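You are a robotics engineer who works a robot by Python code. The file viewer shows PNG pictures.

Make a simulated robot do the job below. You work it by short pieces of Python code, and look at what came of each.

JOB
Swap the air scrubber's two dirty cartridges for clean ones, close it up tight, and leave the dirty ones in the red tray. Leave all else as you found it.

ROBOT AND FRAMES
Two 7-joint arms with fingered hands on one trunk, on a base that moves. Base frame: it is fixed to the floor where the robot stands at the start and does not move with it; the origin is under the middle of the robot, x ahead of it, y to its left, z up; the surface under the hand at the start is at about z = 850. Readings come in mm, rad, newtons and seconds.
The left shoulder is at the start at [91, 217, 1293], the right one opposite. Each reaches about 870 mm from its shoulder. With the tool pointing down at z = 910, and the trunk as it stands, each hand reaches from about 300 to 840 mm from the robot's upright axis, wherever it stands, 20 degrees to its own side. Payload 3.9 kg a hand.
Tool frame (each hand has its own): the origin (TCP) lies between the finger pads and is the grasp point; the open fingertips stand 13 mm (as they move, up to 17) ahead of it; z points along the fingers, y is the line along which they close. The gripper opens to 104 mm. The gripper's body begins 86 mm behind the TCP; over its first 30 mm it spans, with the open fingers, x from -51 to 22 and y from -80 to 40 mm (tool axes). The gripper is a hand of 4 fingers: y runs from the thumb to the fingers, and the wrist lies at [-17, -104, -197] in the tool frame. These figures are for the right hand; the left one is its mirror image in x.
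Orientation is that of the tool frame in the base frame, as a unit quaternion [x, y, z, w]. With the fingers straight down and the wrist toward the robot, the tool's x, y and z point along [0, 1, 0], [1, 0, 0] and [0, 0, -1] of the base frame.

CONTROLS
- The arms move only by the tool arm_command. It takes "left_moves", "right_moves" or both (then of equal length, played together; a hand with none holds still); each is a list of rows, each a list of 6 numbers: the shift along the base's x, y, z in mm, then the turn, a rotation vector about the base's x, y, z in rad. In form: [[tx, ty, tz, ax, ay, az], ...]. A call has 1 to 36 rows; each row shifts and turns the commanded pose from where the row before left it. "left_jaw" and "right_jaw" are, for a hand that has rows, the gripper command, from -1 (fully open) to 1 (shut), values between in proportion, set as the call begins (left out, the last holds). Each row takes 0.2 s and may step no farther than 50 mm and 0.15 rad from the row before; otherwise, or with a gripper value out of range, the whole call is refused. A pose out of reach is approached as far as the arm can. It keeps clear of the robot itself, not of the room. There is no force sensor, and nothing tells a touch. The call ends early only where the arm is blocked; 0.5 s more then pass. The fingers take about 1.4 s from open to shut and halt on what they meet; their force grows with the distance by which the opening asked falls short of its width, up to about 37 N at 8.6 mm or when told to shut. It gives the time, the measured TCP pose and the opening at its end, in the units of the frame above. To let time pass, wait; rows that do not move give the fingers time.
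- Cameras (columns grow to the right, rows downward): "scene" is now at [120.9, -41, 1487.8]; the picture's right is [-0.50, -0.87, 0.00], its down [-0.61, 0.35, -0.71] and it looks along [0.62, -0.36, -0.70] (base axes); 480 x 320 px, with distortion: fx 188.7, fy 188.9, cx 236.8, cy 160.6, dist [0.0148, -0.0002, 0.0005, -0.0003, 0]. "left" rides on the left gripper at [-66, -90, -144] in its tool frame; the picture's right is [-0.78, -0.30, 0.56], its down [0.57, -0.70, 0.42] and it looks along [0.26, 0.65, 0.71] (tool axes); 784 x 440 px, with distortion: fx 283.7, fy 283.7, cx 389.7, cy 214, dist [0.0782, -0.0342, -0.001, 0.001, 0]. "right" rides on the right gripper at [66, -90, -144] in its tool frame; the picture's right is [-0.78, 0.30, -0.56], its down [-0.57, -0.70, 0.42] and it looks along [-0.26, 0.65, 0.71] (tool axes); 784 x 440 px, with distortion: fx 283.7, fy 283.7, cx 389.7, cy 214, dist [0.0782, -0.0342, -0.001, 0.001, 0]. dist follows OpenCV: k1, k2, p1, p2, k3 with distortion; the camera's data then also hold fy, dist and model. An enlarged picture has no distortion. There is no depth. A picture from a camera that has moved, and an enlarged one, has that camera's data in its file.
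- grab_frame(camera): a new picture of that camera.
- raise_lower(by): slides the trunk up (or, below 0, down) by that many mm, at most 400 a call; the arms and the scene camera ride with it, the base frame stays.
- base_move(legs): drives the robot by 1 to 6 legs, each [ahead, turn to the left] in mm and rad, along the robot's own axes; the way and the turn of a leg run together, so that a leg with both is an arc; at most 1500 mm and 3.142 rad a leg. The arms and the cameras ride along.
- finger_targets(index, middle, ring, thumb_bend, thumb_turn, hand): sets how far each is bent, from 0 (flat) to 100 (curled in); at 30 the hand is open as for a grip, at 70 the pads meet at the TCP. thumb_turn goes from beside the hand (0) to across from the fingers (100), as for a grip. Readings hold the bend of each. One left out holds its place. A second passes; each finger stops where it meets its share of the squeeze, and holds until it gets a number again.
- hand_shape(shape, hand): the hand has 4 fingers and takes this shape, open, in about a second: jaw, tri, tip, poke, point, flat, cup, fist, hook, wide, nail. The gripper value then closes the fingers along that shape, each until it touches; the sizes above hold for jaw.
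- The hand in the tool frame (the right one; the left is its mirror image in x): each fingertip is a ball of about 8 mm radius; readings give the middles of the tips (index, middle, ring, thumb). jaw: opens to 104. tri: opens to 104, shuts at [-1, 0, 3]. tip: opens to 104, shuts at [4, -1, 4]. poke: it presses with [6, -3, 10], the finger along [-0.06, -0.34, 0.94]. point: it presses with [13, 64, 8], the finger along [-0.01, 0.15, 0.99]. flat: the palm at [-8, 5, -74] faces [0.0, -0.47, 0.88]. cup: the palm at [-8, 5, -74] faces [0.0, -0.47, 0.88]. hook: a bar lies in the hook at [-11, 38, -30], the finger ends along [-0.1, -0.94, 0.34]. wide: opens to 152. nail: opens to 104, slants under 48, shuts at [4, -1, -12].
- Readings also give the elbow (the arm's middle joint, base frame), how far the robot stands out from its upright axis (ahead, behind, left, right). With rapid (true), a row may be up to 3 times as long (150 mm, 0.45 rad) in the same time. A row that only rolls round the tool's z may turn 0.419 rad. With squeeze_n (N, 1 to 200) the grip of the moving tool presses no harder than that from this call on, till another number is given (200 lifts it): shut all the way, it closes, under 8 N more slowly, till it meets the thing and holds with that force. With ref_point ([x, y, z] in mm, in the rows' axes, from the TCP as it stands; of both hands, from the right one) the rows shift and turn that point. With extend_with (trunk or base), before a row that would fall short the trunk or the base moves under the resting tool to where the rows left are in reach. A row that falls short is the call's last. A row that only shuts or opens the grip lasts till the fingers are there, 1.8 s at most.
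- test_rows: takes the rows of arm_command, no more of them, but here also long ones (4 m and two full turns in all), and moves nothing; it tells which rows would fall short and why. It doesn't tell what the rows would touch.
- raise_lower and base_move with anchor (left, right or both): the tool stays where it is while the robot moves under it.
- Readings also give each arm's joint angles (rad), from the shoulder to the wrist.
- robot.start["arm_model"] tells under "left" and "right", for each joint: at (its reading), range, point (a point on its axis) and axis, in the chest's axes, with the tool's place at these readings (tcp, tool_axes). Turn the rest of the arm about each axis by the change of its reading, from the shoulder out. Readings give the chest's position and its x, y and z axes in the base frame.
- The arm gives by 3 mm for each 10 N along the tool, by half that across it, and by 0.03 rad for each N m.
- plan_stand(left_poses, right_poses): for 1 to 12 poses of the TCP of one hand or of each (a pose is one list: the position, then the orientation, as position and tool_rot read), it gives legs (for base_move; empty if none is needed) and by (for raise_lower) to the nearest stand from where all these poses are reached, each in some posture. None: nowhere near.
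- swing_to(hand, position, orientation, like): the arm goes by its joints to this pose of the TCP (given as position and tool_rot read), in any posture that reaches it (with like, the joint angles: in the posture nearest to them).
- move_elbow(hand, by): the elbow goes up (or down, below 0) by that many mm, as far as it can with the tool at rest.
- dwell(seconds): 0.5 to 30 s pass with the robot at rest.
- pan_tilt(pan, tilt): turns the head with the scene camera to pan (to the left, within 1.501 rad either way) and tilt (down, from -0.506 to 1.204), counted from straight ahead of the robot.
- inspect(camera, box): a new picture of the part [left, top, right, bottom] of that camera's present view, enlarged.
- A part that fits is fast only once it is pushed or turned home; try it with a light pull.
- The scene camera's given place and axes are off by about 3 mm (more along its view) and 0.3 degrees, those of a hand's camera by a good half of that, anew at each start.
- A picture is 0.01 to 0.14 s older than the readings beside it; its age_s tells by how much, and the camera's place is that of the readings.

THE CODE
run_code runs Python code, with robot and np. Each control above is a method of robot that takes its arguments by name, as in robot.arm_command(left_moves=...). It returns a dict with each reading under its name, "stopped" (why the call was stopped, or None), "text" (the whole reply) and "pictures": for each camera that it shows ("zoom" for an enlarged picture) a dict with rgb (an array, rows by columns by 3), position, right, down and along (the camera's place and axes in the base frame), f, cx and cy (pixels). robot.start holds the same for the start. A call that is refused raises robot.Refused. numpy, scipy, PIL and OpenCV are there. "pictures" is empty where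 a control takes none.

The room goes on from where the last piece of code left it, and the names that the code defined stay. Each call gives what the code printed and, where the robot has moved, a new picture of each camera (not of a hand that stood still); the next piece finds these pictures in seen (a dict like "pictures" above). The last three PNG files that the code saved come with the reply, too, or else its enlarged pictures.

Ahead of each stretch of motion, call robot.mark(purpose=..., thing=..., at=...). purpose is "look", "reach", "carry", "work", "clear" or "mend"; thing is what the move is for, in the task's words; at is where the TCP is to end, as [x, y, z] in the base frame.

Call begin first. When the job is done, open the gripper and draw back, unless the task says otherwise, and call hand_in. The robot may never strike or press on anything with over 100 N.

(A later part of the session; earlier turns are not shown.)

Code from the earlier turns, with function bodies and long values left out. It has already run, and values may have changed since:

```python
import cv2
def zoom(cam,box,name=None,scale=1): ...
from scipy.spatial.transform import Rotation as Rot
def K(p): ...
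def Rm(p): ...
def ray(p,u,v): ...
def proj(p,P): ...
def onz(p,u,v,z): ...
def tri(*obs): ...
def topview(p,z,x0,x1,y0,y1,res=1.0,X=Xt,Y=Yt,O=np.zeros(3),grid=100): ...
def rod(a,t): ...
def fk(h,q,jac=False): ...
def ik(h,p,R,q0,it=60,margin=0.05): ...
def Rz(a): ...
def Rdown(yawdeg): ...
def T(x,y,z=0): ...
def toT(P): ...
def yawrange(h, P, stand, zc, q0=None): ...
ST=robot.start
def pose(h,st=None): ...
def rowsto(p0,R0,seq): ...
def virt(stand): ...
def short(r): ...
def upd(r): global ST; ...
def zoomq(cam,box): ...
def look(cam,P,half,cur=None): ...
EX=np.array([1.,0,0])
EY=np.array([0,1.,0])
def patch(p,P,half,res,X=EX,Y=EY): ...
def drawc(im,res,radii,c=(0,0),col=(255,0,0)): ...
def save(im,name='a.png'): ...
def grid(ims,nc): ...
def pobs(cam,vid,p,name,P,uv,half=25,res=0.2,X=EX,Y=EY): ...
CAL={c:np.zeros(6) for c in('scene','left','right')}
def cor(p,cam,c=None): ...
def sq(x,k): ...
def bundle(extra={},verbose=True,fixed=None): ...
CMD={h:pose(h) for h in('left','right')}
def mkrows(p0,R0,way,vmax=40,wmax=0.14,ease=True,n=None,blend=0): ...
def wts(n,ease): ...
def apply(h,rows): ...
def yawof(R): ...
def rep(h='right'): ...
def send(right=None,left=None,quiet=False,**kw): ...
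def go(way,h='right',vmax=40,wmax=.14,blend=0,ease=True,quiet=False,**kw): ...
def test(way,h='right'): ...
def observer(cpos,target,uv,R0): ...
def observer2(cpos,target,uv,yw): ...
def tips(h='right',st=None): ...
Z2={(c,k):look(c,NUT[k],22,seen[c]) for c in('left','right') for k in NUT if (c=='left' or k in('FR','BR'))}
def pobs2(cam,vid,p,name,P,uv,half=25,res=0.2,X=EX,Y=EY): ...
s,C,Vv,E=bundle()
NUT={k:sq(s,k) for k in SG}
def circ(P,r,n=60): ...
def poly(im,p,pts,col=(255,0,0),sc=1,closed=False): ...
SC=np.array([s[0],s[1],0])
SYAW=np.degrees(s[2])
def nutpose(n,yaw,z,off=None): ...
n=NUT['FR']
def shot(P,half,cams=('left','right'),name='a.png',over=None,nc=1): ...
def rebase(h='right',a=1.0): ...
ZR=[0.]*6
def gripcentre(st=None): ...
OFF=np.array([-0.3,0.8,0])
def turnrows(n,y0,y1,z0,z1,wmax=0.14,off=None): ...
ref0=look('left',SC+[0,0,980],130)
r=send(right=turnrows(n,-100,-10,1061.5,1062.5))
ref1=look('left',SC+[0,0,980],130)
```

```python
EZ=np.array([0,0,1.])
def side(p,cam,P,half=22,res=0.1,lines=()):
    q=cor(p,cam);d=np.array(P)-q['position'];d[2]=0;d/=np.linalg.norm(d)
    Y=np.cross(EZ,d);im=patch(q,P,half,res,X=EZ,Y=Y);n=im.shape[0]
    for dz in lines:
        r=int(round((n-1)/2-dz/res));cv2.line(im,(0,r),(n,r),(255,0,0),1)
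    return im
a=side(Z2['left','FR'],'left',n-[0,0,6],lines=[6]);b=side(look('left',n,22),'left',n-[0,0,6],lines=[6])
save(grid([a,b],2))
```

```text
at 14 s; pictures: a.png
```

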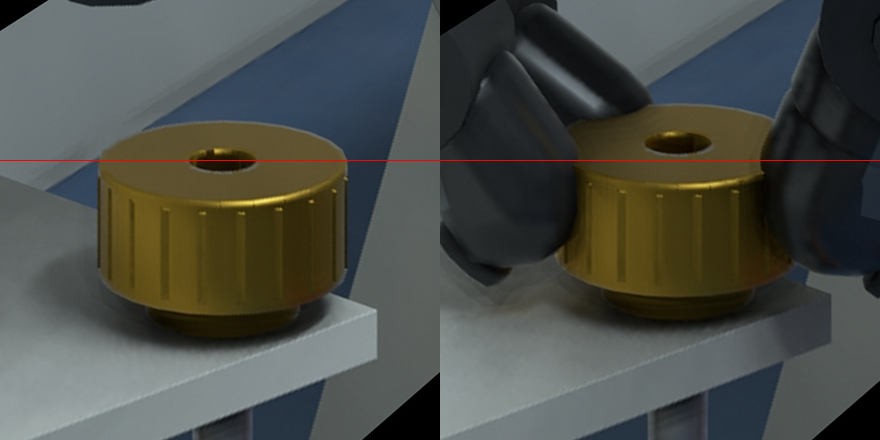

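```python
r=send(right=turnrows(n,-10,35,1062.5,1062.0))
print(r['right_fingertips'],gripcentre(),r['right_joint angles'])
c=side(look('left',n,22),'left',n-[0,0,6],lines=[6])
save(grid([a,b,c],3))
Z=shot(n,22,cams=('right',),name='b.png')
```

```text
t=16.1 right p=[ 714.1 -185.3 1062.1] yaw=34.9 err=[-1.78 -0.51  0.1 ] rot=[-0.05  0.15 -0.13] w=15.6 elbow=[333.9, -435.5, 1271.3]
[[8.3, 15.9, 4.5], [-10.8, 14.1, 2.3], [-30.5, -4.5, -65.0], [1.1, -16.0, 2.7]] (array([0.07, 1.  ]), np.float64(17.026245453352214), array([4.5, 2.3, 2.7])) [-0.695, 1.471, 0.579, 2.204, 1.372, -0.881, 0.236]
at 16 s; pictures: scene, right, a.png, b.png
```

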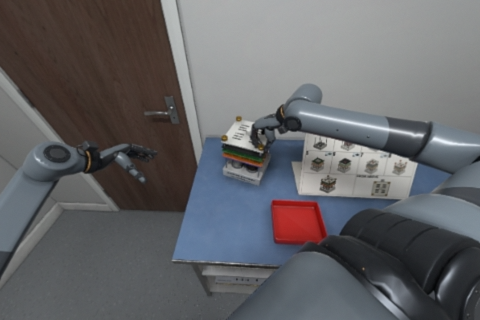

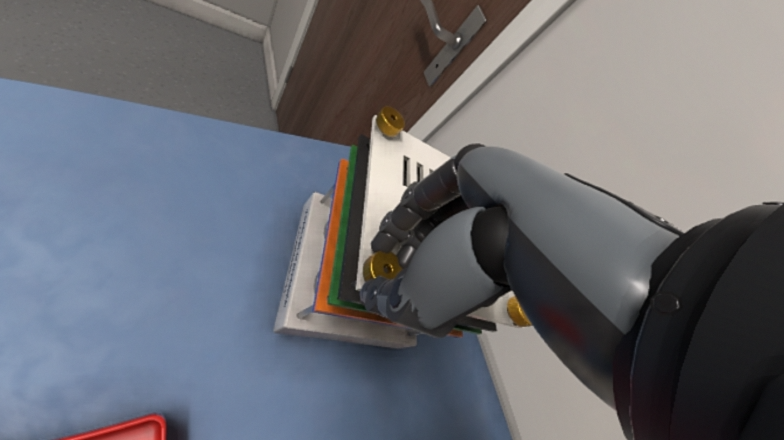

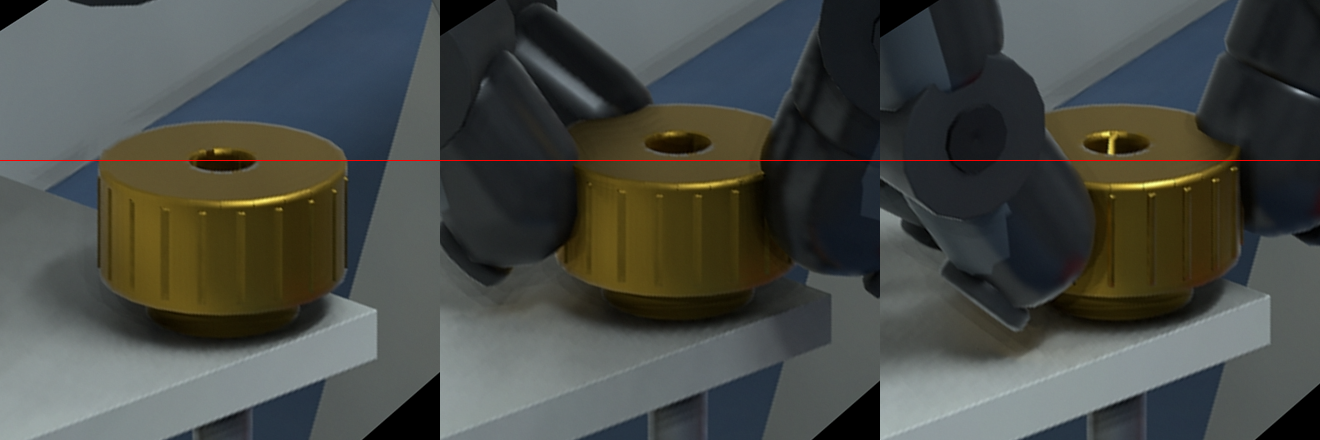

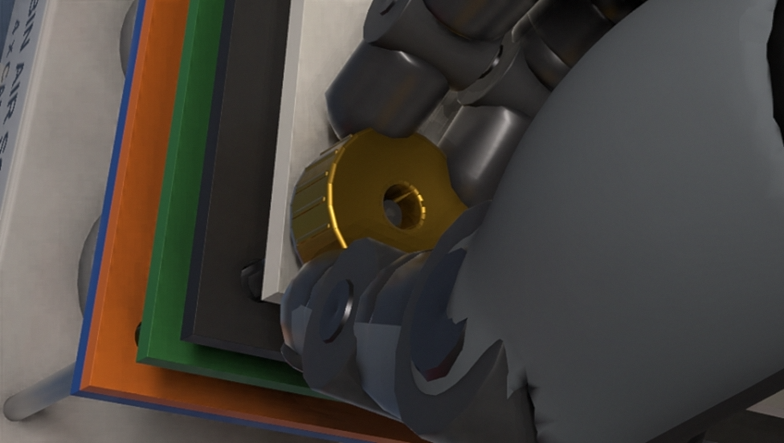

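```python
import time
print(test([nutpose(n,y,1062.5) for y in range(50,261,15)]))
r=send(right=turnrows(n,35,170,1062.0,1062.5,wmax=0.149),squeeze_n=15)
print(r['right_fingertips'],gripcentre(),r['right_joint angles'])
d=side(look('left',n,22),'left',n-[0,0,6],lines=[6])
save(grid([a,d],2))
Z=shot(n,22,cams=('right',),name='b.png')
```

```text
right hand would fall short: row 14, 15 (row 14: joint 6, 7 at its end (1 is at the shoulder); short by 0.0 mm and 0.262 rad; another posture of the a
t=20.2 right p=[ 718.2 -184.2 1061.7] yaw=169.8 err=[ 0.76  0.81 -0.8 ] rot=[-0.09 -0.07 -0.23] w=17.2 elbow=[504.8, -340.9, 1280.4]
[[7.7, 16.3, 4.2], [-10.9, 15.1, 4.0], [-30.5, -4.5, -65.0], [0.0, -16.4, 2.3]] (array([-0.65,  1.01]), np.float64(17.422381568892995), array([4.2, 4. , 2.3])) [0.876, 1.431, -0.796, 1.508, 2.098, -1.998, -2.161]
at 20 s; pictures: scene, right, a.png, b.png
```

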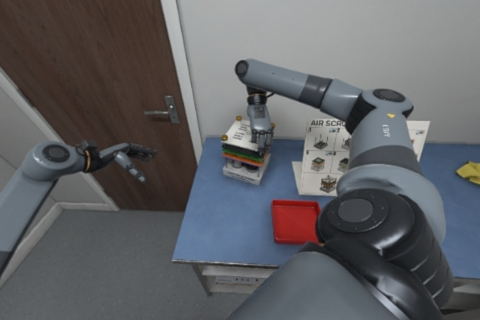

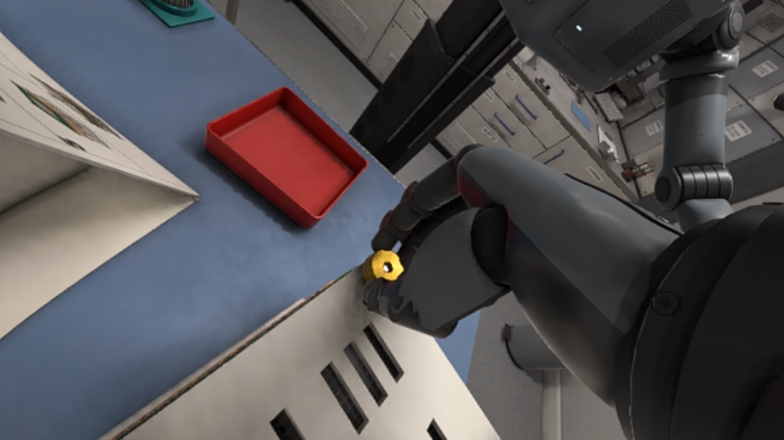

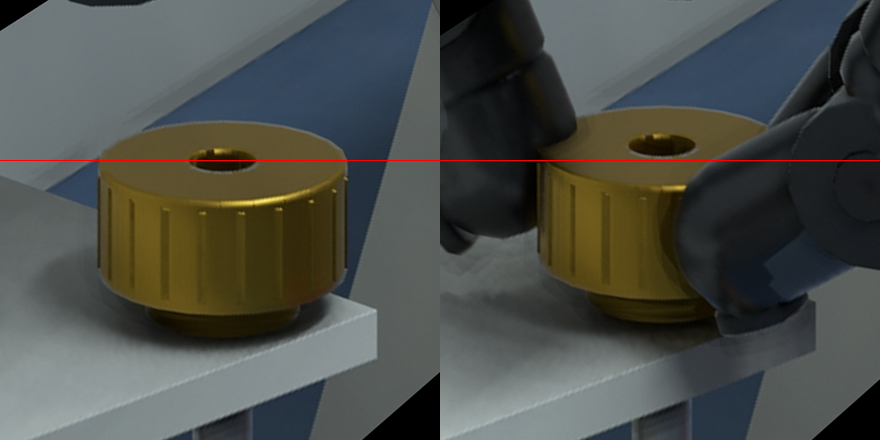

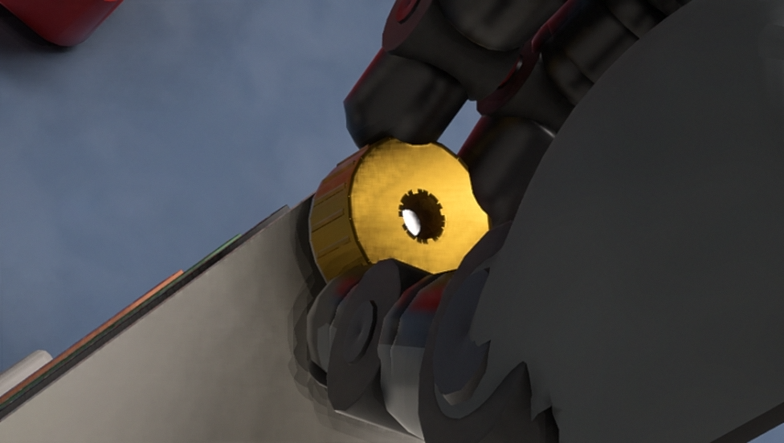

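```python
p=cor(Z2['right','FR'],'right',CAL['right']+Vv['right2'])
def axisz(p,u,v,n):
    o,d=ray(p,u,v);t=(np.array(n)[:2]-o[:2])@d[:2]/(d[:2]@d[:2]);return o+t*d
print('hole',axisz(p,424,233,n),'rod tip',axisz(p,414.5,238,n))
def jawv(w): return float(1-2*w/104)
def rollrows(deg,wmax):
    tot=np.radians(deg);k=1
    while wts(k,True).max()*abs(tot)>wmax:k+=1
    return [[0,0,0,0,0,float(tot*w)] for w in wts(k,True)]
def back(n,y1,z1,w=42,wmax=0.3):
    y0=YAW[0];up=[[0,0,1.5,0,0,0]]
    rows=up+rollrows(y1-y0,wmax)
    keep=CMD['right'];apply('right',rows);last=rowsto(*CMD['right'],[nutpose(n,y1,z1)]);CMD['right']=keep
    r=send(right=rows+last,right_jaw=jawv(w),quiet=True);YAW[0]=y1;return r
def grip(f):
    return send(right=[ZR],right_jaw=1,squeeze_n=f,quiet=True)
def turn(n,y1,z1,wmax=0.2,**kw):
    z0=CMD['right'][0][2]
    try: r=send(right=turnrows(n,YAW[0],y1,z0,z1,wmax),**kw)
    except robot.Refused as e:
        print('refused',e);r=send(right=turnrows(n,YAW[0],y1,z0,z1,0.149),**kw)
    YAW[0]=y1;return r
YAW=[170]
back(n,-100,1062.3);rep();rebase(a=0.4)
r=grip(15);rep();print(gripcentre())
r=turn(n,190,1065.3);print(gripcentre())
d=side(look('left',n,22),'left',n-[0,0,6],lines=[6])
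save(grid([a,d],2))
```

```text
hole [ 716.47 -184.33 1061.36] rod tip [ 716.47 -184.32 1058.56]
t=25.6 right p=[ 717.9 -183.5 1061.9] yaw=-100.3 err=[ 0.76  0.34 -0.4 ] rot=[ 0.22 -0.13 -0.33] w=42.7 elbow=[495.5, -345.0, 1312.4]
t=27.3 right p=[ 718.9 -184.8 1061.2] yaw=-100.3 err=[ 1.45 -1.1  -0.94] rot=[ 0.13 -0.08 -0.2 ] w=20.3 elbow=[495.5, -345.0, 1312.4]
(array([-0.27, -0.55]), np.float64(18.477906941390895), array([3.2, 3.4, 2.3]))
t=33.3 right p=[ 716.8 -185.8 1064.6] yaw=-170.3 err=[-0.75 -1.07 -0.7 ] rot=[ 0.25 -0.06 -0.27] w=16.4 elbow=[512.8, -323.2, 1324.8]
(array([-0.33,  0.03]), np.float64(17.95944746226711), array([3.2, 3.4, 2.5]))
at 33 s; pictures: scene, right, a.png
```

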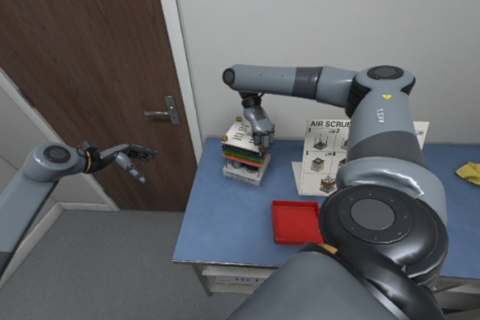

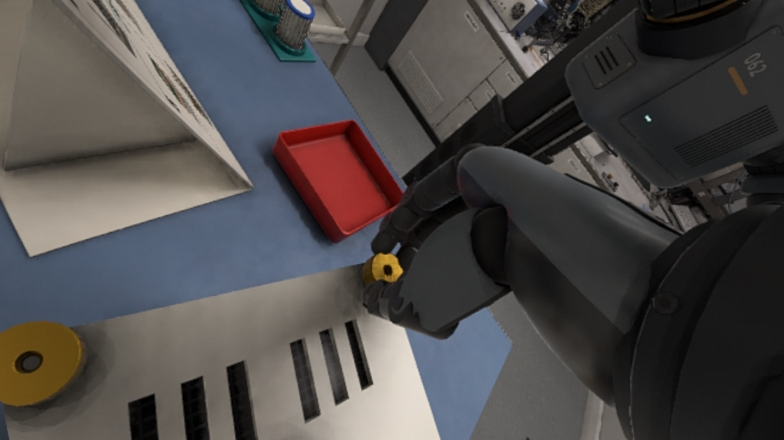

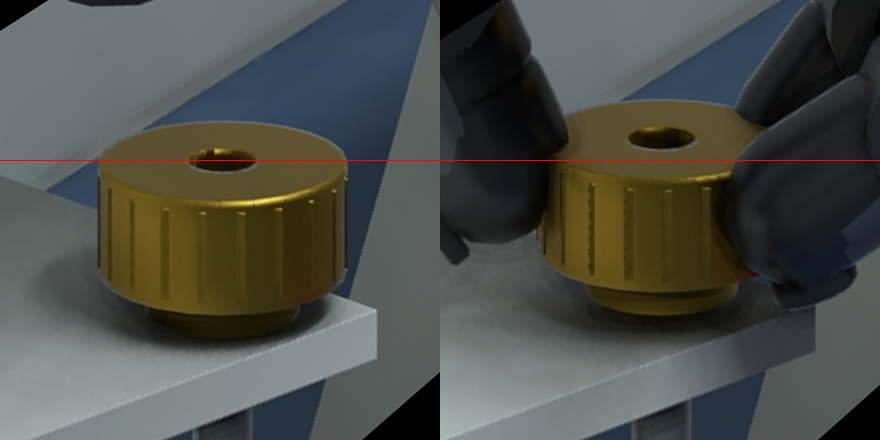

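```python
def stroke(n,y0,y1,zg,pull=2.0,f=15):
    back(n,y0,zg);rebase(a=0.25)
    r=grip(f);g0=gripcentre()
    r=turn(n,y1,zg+(y1-y0)/360+pull,wmax=0.22);print(g0,gripcentre())
    return r
r=stroke(n,-105,195,1063.0)
d=side(look('left',n,22),'left',n-[0,0,6],lines=[6])
save(grid([a,d],2))
```

```text
t=45.8 right p=[ 717.7 -185.1 1063.5] yaw=-165.0 err=[ 0.14 -0.44 -2.33] rot=[ 0.27 -0.21 -0.05] w=18.3 elbow=[514.2, -319.8, 1325.6]
(array([-0.27, -0.42]), np.float64(18.276781880545908), array([4.5, 3.8, 0.9])) (array([-0.99,  1.38]), np.float64(16.976343077631252), array([4.5, 2.8, 1.7]))
at 46 s; pictures: scene, right, a.png
```

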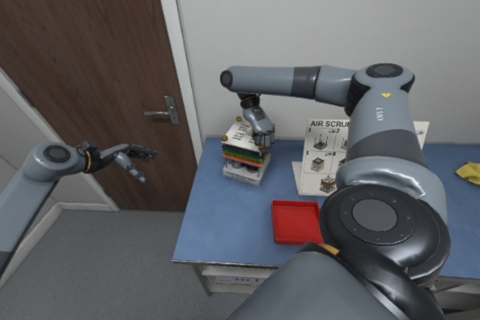

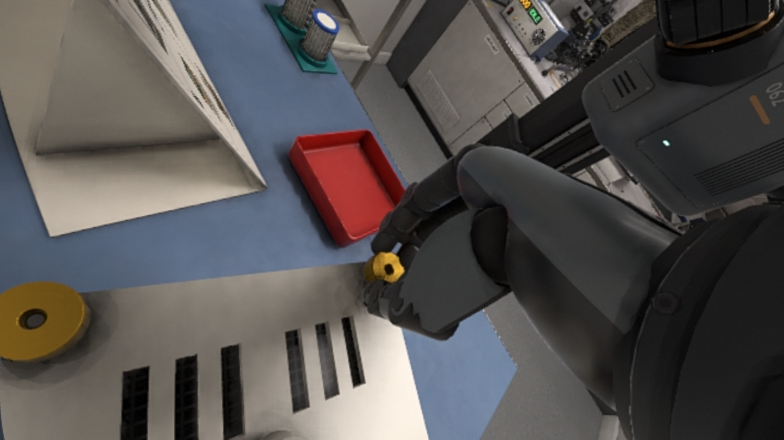

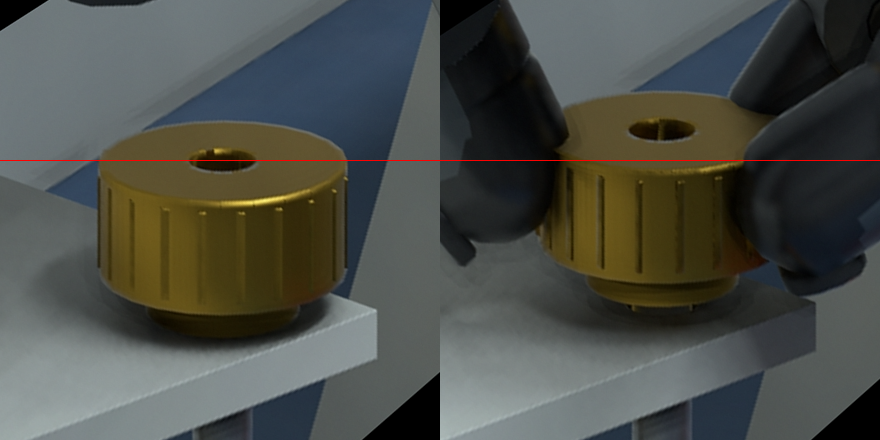

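```python
r=stroke(n,-105,195,1063.8,pull=1.5)
d=side(look('left',n,22),'left',n-[0,0,6],lines=[6])
save(grid([a,d],2))
```

```text
t=57.9 right p=[ 716.8 -186.8 1065. ] yaw=-165.2 err=[-0.76 -2.14 -1.13] rot=[ 0.37  0.29 -0.21] w=14.2 elbow=[515.8, -317.1, 1325.1]
(array([-1.26, -0.52]), np.float64(18.340370642146173), array([4.2, 3.9, 2.7])) (array([-1.05,  0.35]), np.float64(17.47707048654199), array([4.2, 4.7, 3.8]))
at 58 s; pictures: scene, right, a.png
```

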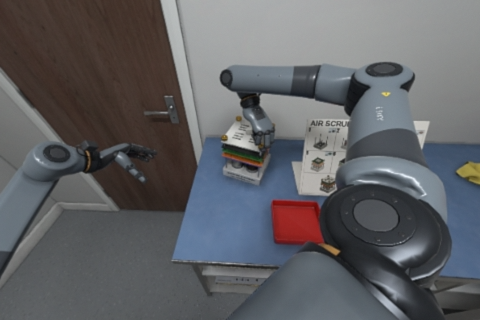

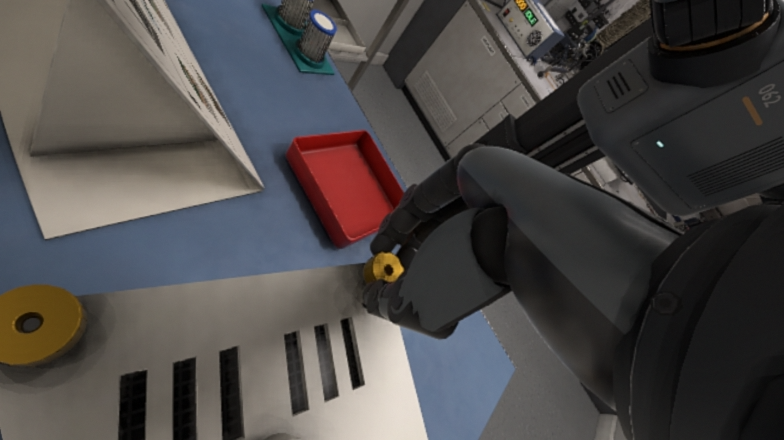

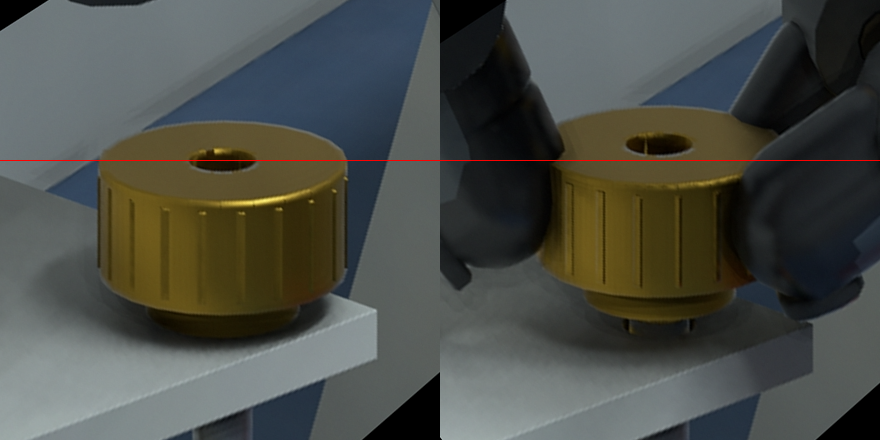

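```python
robot.mark(purpose='work',thing='front right nut',at=[float(n[0]),float(n[1]),1075])
ztop=1064.3
rows=[[0,0,1.5,0,0,0],[0,0,10,0,0,0],[0,0,10,0,0,0]]+rollrows(20-YAW[0],0.35)
r=send(right=rows,right_jaw=jawv(42));YAW[0]=20
r=upd(robot.hand_shape(shape='point',hand='right'));print(r['right_fingertips'],r['right_bend']);rebase(a=0.6)
TIP=np.array(r['right_fingertips'][0])
def crankpose(n,ang,rad,ztop,dl,yaw):
    R=Rdown(yaw);c=np.array([n[0]+rad*np.cos(np.radians(ang)),n[1]+rad*np.sin(np.radians(ang)),ztop+8-dl])
    return c-R@TIP,R
pp=crankpose(n,90,8.5,ztop,-4,20)
r=go([(pp[0]+[0,0,8],pp[1]),pp],vmax=25,blend=0.3)
print(tips())
d=side(look('left',n+[0,0,6],30),'left',n+[0,0,6],half=30,res=0.12,lines=[-3])
save(d)
```

```text
t=61.1 right p=[ 716.8 -183.6 1086.9] yaw=19.8 err=[-0.76  1.06 -0.73] rot=[ 0.16  0.03 -0.21] w=42.5 elbow=[339.8, -395.2, 1418.5]
[[13.9, 64.8, -0.7], [-10.6, -5.7, -53.0], [-29.7, -10.2, -57.8], [19.9, 33.7, -26.7]] [29.0, 98.0, 97.0, 96.0, 85.0]
t=64.1 right p=[ 661.1 -211.4 1074.9] yaw=19.8 err=[ 0.53 -0.1  -0.7 ] rot=[ 0.16  0.03 -0.21] w=0.0 elbow=[299.1, -350.6, 1480.3]
[[ 716.02 -178.25 1075.77]
 [ 658.37 -224.56 1130.26]
 [ 661.46 -242.91 1135.81]
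 [ 682.37 -184.59 1100.96]]
at 64 s; pictures: scene, right, a.png
```

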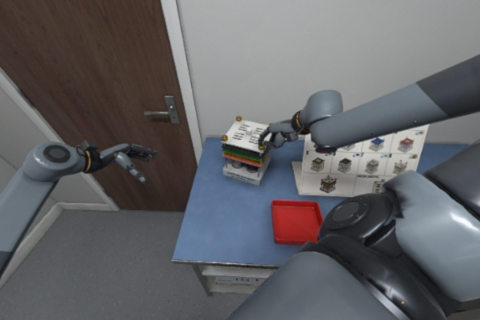

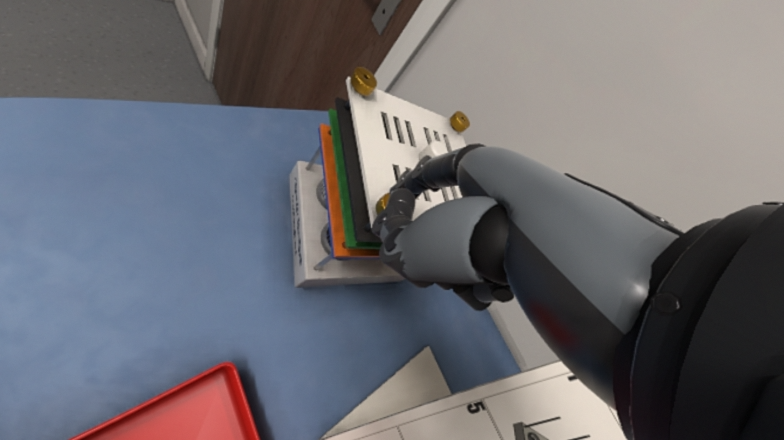

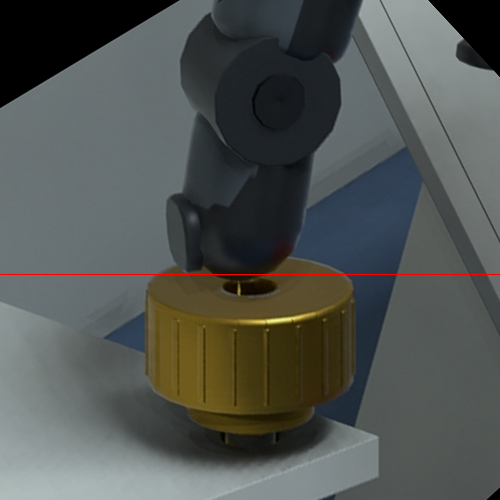

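```python
def crankrows(n,a0,turns,ztop,dl,yaw,rad=9,rise=0.7,per=8):
    k=int(round(abs(turns)*per));sg=np.sign(turns)
    seq=[crankpose(n,a0,rad-0.5,ztop,dl,yaw)]
    for i in range(1,k+1): seq.append(crankpose(n,a0+sg*360*i/per,rad,ztop+sg*rise*i/per,dl,yaw))
    return rowsto(*CMD['right'],seq)
r=send(right=crankrows(n,90,3,ztop,2.0,20))
print(r['right_fingertips'][0],tips()[0])
d=side(look('left',n+[0,0,6],30),'left',n-[0,0,2],half=22,res=0.1,lines=[2])
save(d)
```

```text
t=69.6 right p=[ 661.2 -210.7 1073.1] yaw=19.8 err=[0.63 0.1  1.4 ] rot=[ 0.19 -0.13 -0.21] w=96.3 elbow=[298.0, -349.6, 1480.9]
[12.6, 62.1, -0.5] [ 715.36 -177.82 1073.83]
at 70 s; pictures: scene, right, a.png
```

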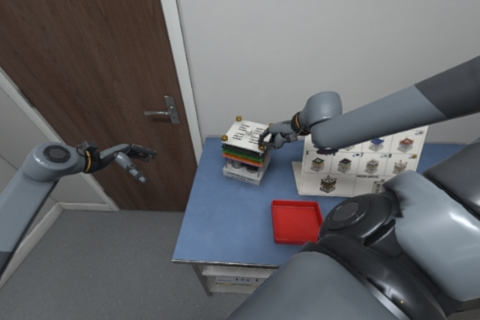

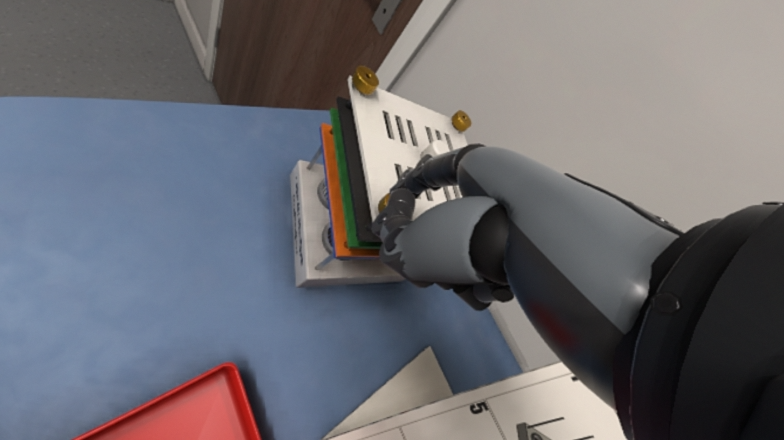

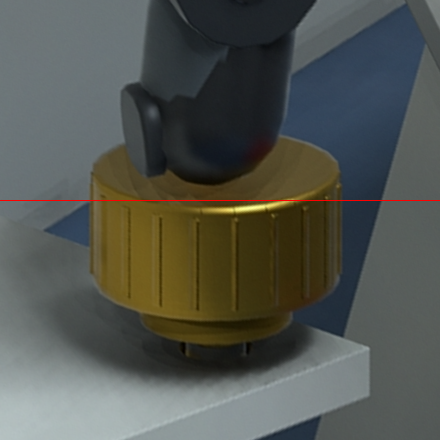

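```python
rebase(a=0.8)
r=send(right=crankrows(n,90,2,ztop,2.7,20,rise=0.5))
print(r['right_fingertips'][0],tips()[0])
d2=side(look('left',n+[0,0,6],30),'left',n-[0,0,2],half=22,res=0.1,lines=[2])
save(grid([d,d2],2))
```

```text
t=73.3 right p=[ 660.9 -212.  1070.2] yaw=19.8 err=[ 0.33 -1.2   0.3 ] rot=[ 0.03 -0.16 -0.21] w=0.1 elbow=[304.0, -351.7, 1481.9]
[13.3, 64.1, -0.6] [ 716.71 -177.78 1070.97]
at 73 s; pictures: scene, right, a.png
```

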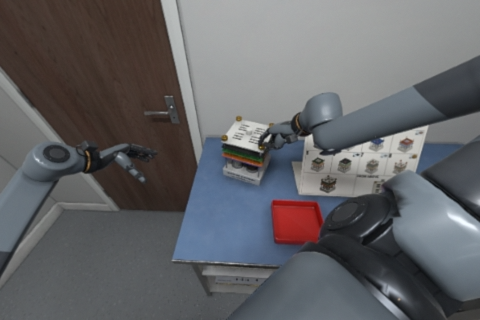

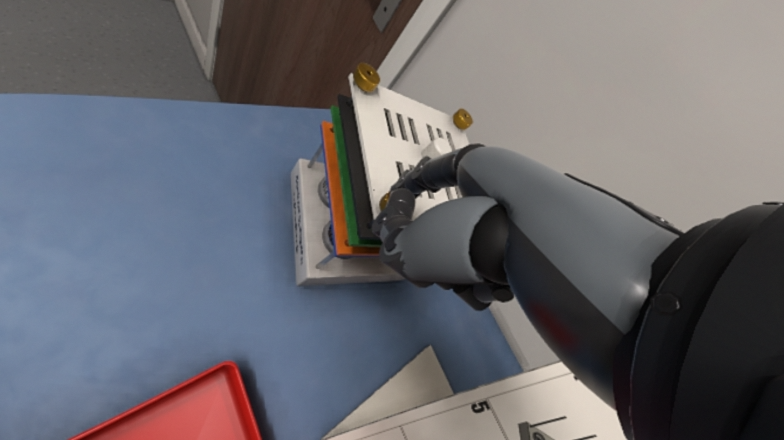

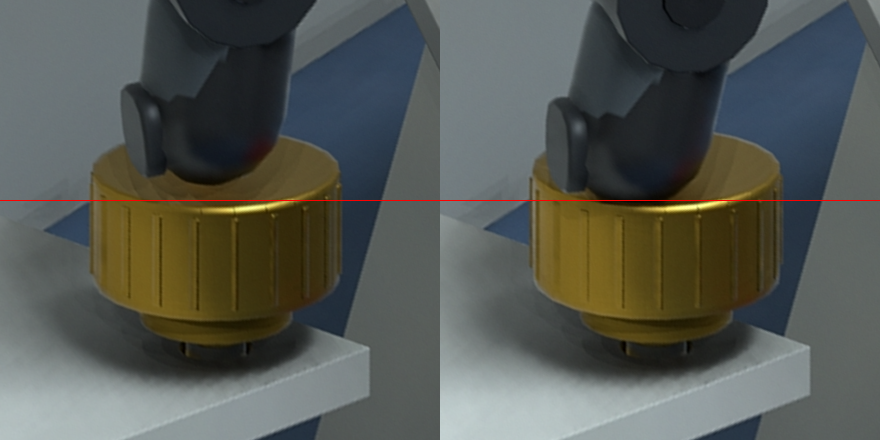

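```python
r=send(right=crankrows(n,90,2,ztop,5.0,20,rise=0.5))
print(r['right_fingertips'][0],tips()[0])
d3=side(look('left',n+[0,0,6],30),'left',n-[0,0,2],half=22,res=0.1,lines=[2])
save(grid([d2,d3],2))
```

```text
t=77.2 right p=[ 660.3 -212.1 1069.8] yaw=19.8 err=[-0.27 -1.3   2.2 ] rot=[ 0.16  0.03 -0.21] w=0.1 elbow=[306.9, -345.1, 1481.6]
[13.0, 65.1, -2.0] [ 717.15 -177.83 1071.87]
at 77 s; pictures: scene, a.png
```

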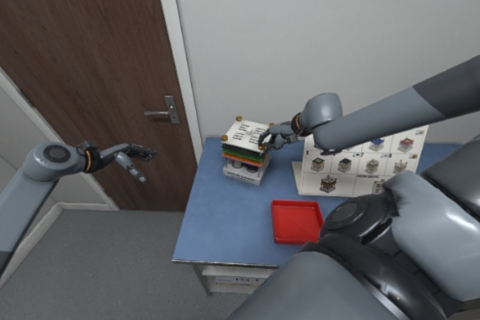

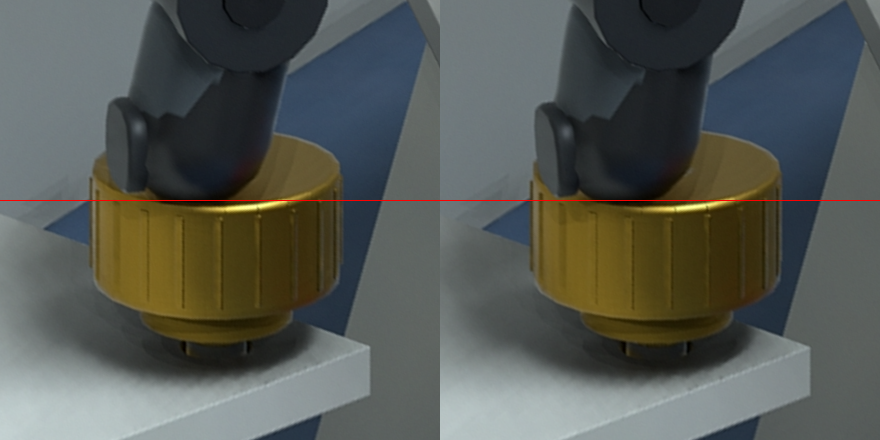

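```python
robot.mark(purpose='work',thing='front right nut',at=[float(n[0]),float(n[1]),1065])
r=send(right=[[0,0,8,0,0,0],[0,0,12,0,0,0]],quiet=True)
r=upd(robot.hand_shape(shape='tri',hand='right'))
r=go([nutpose(n,-90,1085),nutpose(n,-105,1064.6)],vmax=14,right_jaw=jawv(42),wmax=0.149);YAW[0]=-105
rebase(a=0.6)
r=send(right=rowsto(*CMD['right'],[nutpose(n,-105,1064.6)])+[ZR]*2,right_jaw=1,squeeze_n=15);print(gripcentre())
r=turn(n,195,1064.6+0.83+1.5,wmax=0.22);print(gripcentre())
d=side(look('left',n,22),'left',n-[0,0,2],lines=[2])
save(grid([d3,d],2))
```

```text
time_s: 79.7
left_position: [719.6, 196.0, 1055.1]
left_tool_rot: [0.692, 0.623, -0.29, 0.222]
left_gripper_width: 103.8
left_shape: jaw
left_bend: [30.0, 30.0, 30.0, 30.0, 98.0]
left_fingertips: [[-12.3, 58.8, 3.1], [11.6, 59.3, 4.0], [35.7, 60.0, 0.2], [0.1, -60.0, 0.9]]
left_joint angles: [0.934, 0.45, -0.653, 1.087, -1.588, 1.035, -3.016]
left_elbow: [311.5, 423.8, 1140.5]
right_position: [662.3, -211.5, 1086.9]
right_tool_rot: [0.574, 0.819, -0.004, 0.0]
right_gripper_width: 60.0
right_shape: tri
right_bend: [45.0, 44.0, 95.0, 50.0, 99.0]
right_fingertips: [[10.2, 40.8, 4.2], [-11.7, 42.0, 3.5], [-30.3, -6.4, -54.3], [1.0, -39.0, 2.9]]
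right_joint angles: [0.494, 2.562, -1.028, 2.512, 1.37, -0.19, 0.82]
right_elbow: [293.3, -342.6, 1489.7]
right hand out of reach, approached as far as the arm can: row 1 (row 1: joint 2, 4 at its end (1 is at the shoulder); short by 2.0 mm and 0.052 rad)
right joints allow a turn about the tool's z of: [0.0, 0.0]
trunk travel left (down, up): [-725.0, 215.0]
robot x, y, heading: [123.7, 23.0, 0.408]
stands out: [707.0, 235.0, 371.0, 492.0]
chest position: [121.4, 24.0, 1271.5]
chest axes: [[0.918, 0.3967, -0.0001], [-0.3967, 0.918, 0.0001], [0.0002, 0.0, 1.0]]
head pan, tilt: [-0.66, 0.78]
Traceback (most recent call last):
  File "code32", line 5, in <module>
    r=go([nutpose(n,-90,1085),nutpose(n,-105,1064.6)],vmax=14,right_jaw=jawv(42),wmax=0.149);YAW[0]=-105
  File "code13", line 64, in go
    return send(**{h:rows},quiet=quiet,**kw)
  File "code13", line 57, in send
    print(r['text']);raise RuntimeError('stopped')
                     ^^^^^^^^^^^^^^^^^^^^^^^^^^^^^
RuntimeError: stopped
at 80 s; pictures: scene, right
```

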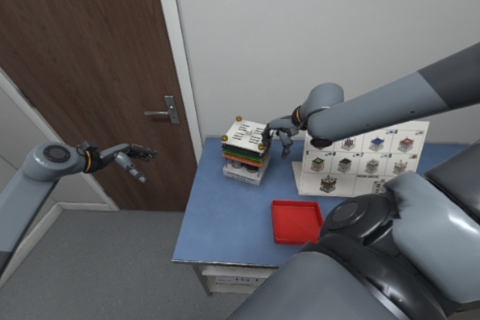

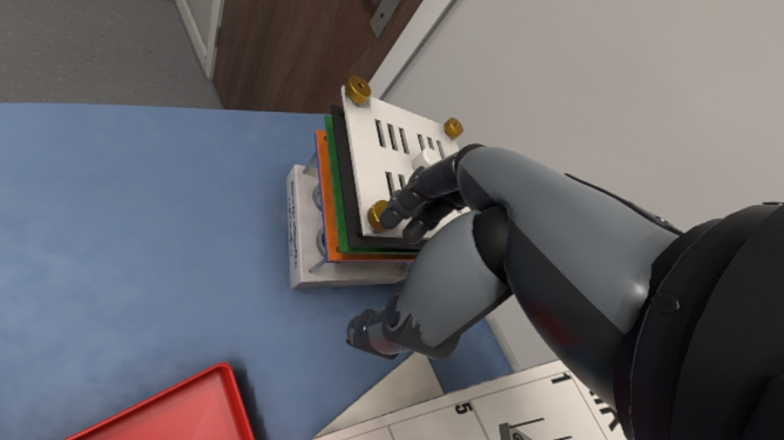

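```python
def send(right=None,left=None,quiet=False,**kw):
    n=max(len(right or []),len(left or []));Z=[0.]*6
    if right: right=right+[Z]*(n-len(right))
    if left: left=left+[Z]*(n-len(left))
    for i in range(0,n,36):
        a={}
        if right:a['right_moves']=right[i:i+36]
        if left:a['left_moves']=left[i:i+36]
        r=upd(robot.arm_command(**a,**kw))
        if right:apply('right',right[i:i+36])
        if left:apply('left',left[i:i+36])
        if r.get('stopped') or 'short' in r['text']:
            for h in('left','right'):
                if h+'_moves' in a: CMD[h]=pose(h)
            print(r['text']);raise RuntimeError('stopped')
    if not quiet:
        if right:rep('right')
        if left:rep('left')
    return r
CMD['right']=pose('right')
way=[(nutpose(n,20,1085)[0]*0.7+0.3*CMD['right'][0],Rdown(19.8)),nutpose(n,-10,1085),nutpose(n,-90,1080),nutpose(n,-105,1068)]
print(test(way))
if 'every' in test(way):
    r=go(way,vmax=25,right_jaw=jawv(42),wmax=0.149);YAW[0]=-105
    print(r['right_joint angles'])
```

```text
every row is in reach
t=84.3 right p=[ 717.2 -185.7 1069.4] yaw=-104.6 err=[-0.01 -1.82  1.4 ] rot=[-0.04 -0.34  0.41] w=41.8 elbow=[494.5, -342.9, 1319.0]
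[1.112, 1.545, -1.192, 2.002, 1.504, -2.011, 2.929]
at 84 s; pictures: scene, right
```

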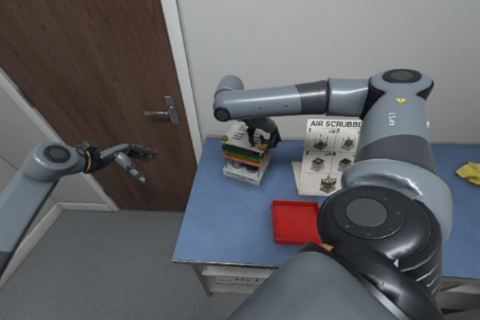

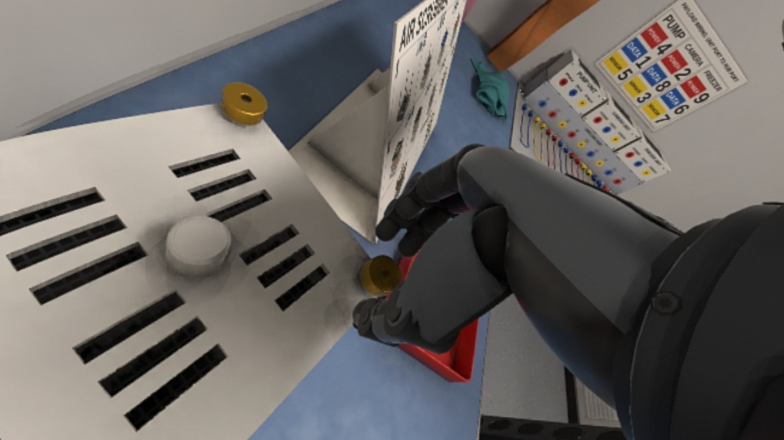

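```python
rebase(a=0.8)
r=send(right=rowsto(*CMD['right'],[nutpose(n,-105,1064.6)])+[ZR]*3,right_jaw=1,squeeze_n=15);print(gripcentre())
r=turn(n,195,1064.6+0.83+2.0,wmax=0.22);print(gripcentre())
d=side(look('left',n,22),'left',n-[0,0,2],lines=[2])
save(grid([d3,d],2))
```

```text
t=85.7 right p=[ 718.9 -182.8 1065.5] yaw=-105.2 err=[1.69 1.08 0.9 ] rot=[ 0.01  0.11 -0.17] w=18.6 elbow=[497.9, -339.8, 1316.8]
(array([-1.04,  1.63]), np.float64(19.180765799434965), array([3.1, 3.6, 3. ]))
t=91.4 right p=[ 717.2 -184.8 1065.6] yaw=-165.1 err=[-0.36 -0.14 -1.83] rot=[ 0.32  0.04 -0.14] w=17.2 elbow=[515.7, -317.6, 1327.7]
(array([-1.65,  0.2 ]), np.float64(17.672240706113612), array([4. , 2.7, 2.2]))
at 91 s; pictures: scene, right, a.png
```

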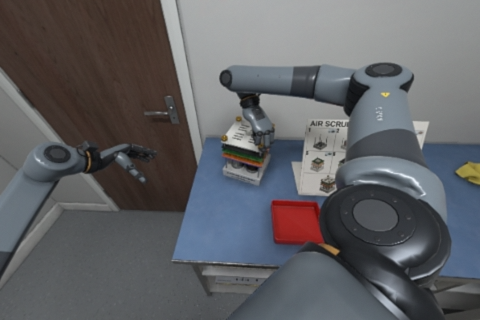

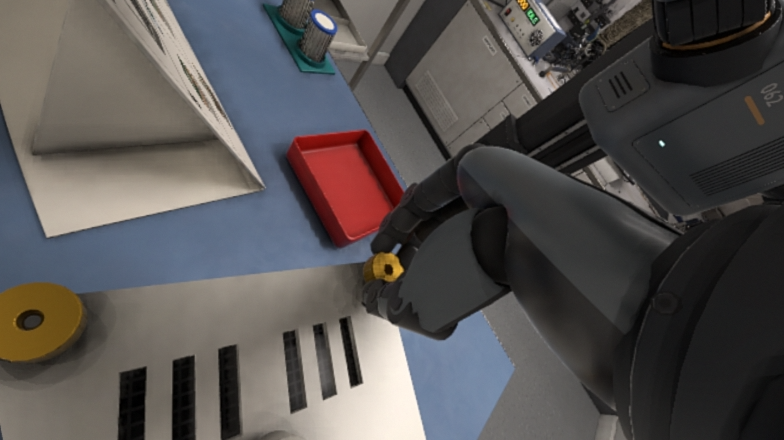

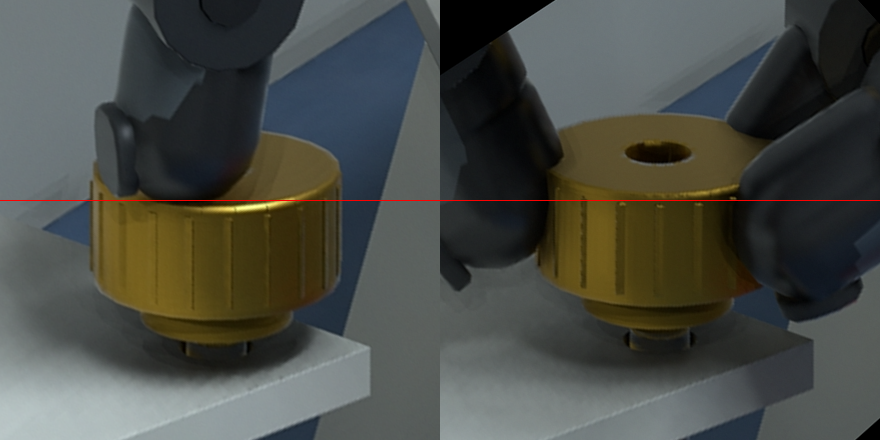

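```python
r=stroke(n,-105,195,1065.4,pull=2.5)
d2=side(look('left',n,22),'left',n-[0,0,2],lines=[2])
save(grid([d,d2],2))
```

```text
t=103.8 right p=[ 716.7 -184.7 1070.1] yaw=-165.2 err=[-0.86 -0.04  1.37] rot=[ 0.07  0.09 -0.21] w=17.7 elbow=[516.1, -318.0, 1330.9]
(array([-0.3 ,  0.93]), np.float64(17.863254554841454), array([3.5, 3.6, 2.1])) (array([-1.09,  0.92]), np.float64(17.91824390391153), array([3.7, 3.8, 2.1]))
at 104 s; pictures: scene, right, a.png
```

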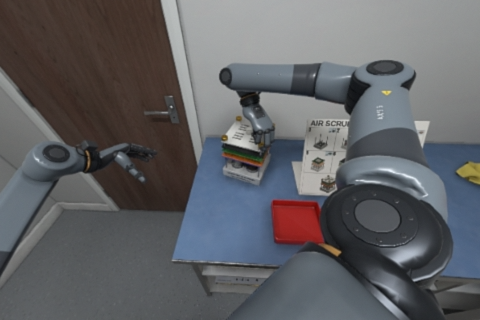

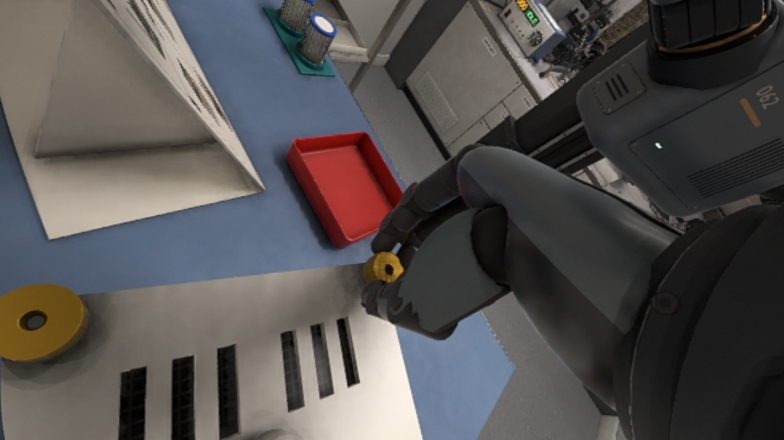

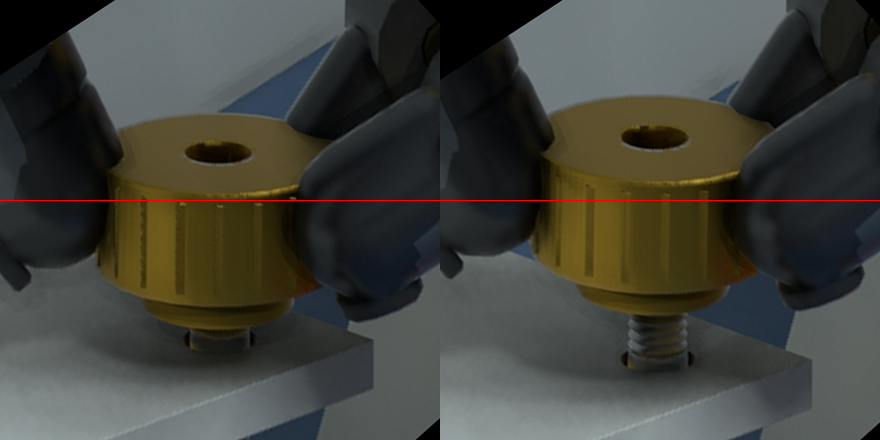

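```python
AX=Rz(np.radians(SYAW))@EX;BX=Rz(np.radians(SYAW))@EY
def S(a,b,z): return SC+a*AX+b*BX+np.array([0,0,z])
def toS(P): return np.array([(P-SC)@AX,(P-SC)@BX,P[2]])
zz=look('left',S(-40,0,950),120)
q=cor(zz,'left')
# front face of the stack, rectified
res=0.25;im=patch(q,S(-84,0,950),120,res,X=EZ,Y=BX);nn=im.shape[0]
for z in range(840,1071,10):
    r_=int(round((nn-1)/2-(z-950)/res));cv2.line(im,(0,r_),(25 if z%50 else nn,r_),(255,0,0),1);cv2.putText(im,str(z),(27,r_+4),0,0.4,(255,255,0))
for b in(-84,84):
    c_=int(round((nn-1)/2-b/res));cv2.line(im,(c_,0),(c_,nn),(0,255,255),1)
save(im)
tl=look('left',T(689,-138,852),25);tr_=look('right',T(689,-138,852),25)
save(grid([tl['rgb'],tr_['rgb']],1),'b.png')
```

```text
at 104 s; pictures: a.png, b.png
```

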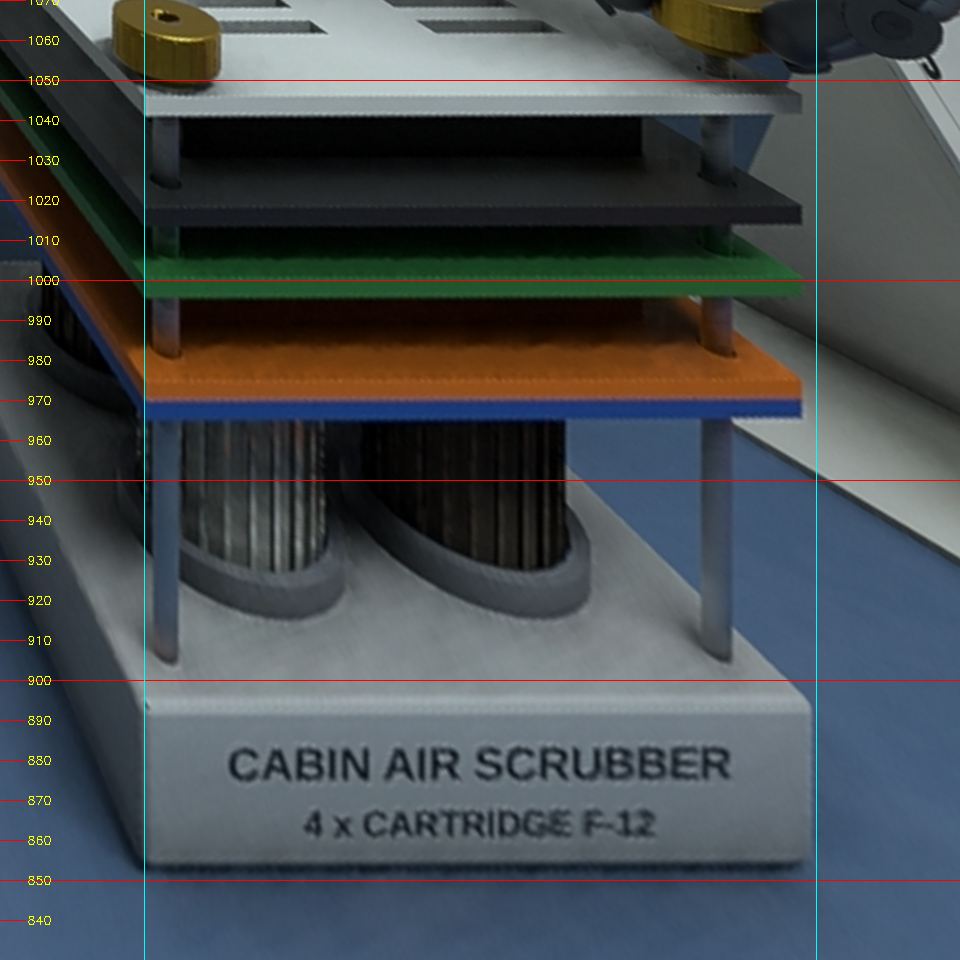

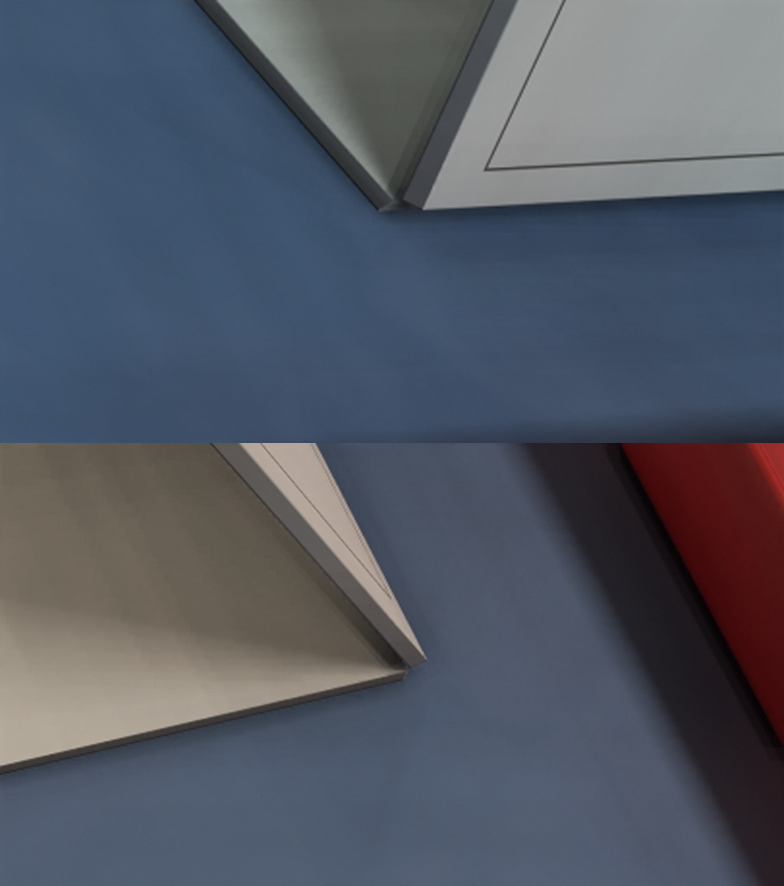

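```python
Pz,e=tri((cor(tl,'left'),380,210),(cor(tr_,'right'),403,679-443));print(Pz,e)
PARK={'FR':T(530,212),'FL':T(530,268),'BR':T(472,212),'BL':T(472,268)}
YP=118
def parkway(n,y0,pk,zend,zsafe=1092):
    p0=CMD['right'][0]
    mid=T(690,150,zsafe-10)
    return [(np.array([p0[0],p0[1],zsafe]),Rdown(y0)),(mid,Rdown(y0+(YP-y0)*0.45)),(pk+[0,0,zend+45],Rdown(YP)),(pk+[0,0,zend],Rdown(YP))]
way=parkway(n,195,PARK['FR'],875)
print(test(way))
```

```text
[ 620.33 -328.97  848.91] [0.4 0.4]
every row is in reach
at 104 s; pictures: scene
```

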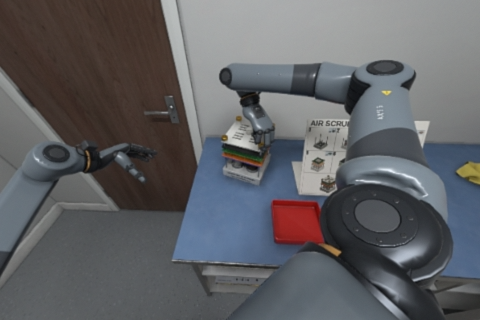

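```python
robot.mark(purpose='carry',thing='front right nut',at=[float(x) for x in PARK['FR']+[0,0,865]])
r=send(right=[[0,0,4,0,0,0],[0,0,8,0,0,0]]+mkrows(CMD['right'][0]+[0,0,12],CMD['right'][1],parkway(n,195,PARK['FR'],869),vmax=40,blend=0.8))
print(r['right_fingertips'],gripcentre(),r['right_joint angles'])
Z=shot(PARK['FR']+[0,0,860],25,cams=('left','right','scene'))
```

```text
t=107.5 right p=[568.5  51.7 869.9] yaw=118.0 err=[-0.07  0.94  0.9 ] rot=[0.17 0.28 0.02] w=18.6 elbow=[529.0, -303.4, 1275.2]
[[7.5, 16.3, 3.2], [-11.5, 15.5, 3.8], [-29.8, -3.9, -63.5], [1.4, -17.1, 1.9]] (array([-1.36,  0.66]), np.float64(17.973723513267522), array([3.2, 3.8, 1.9])) [1.122, 1.306, -1.627, 2.08, 1.927, -0.576, -1.033]
at 107 s; pictures: scene, right, a.png
```

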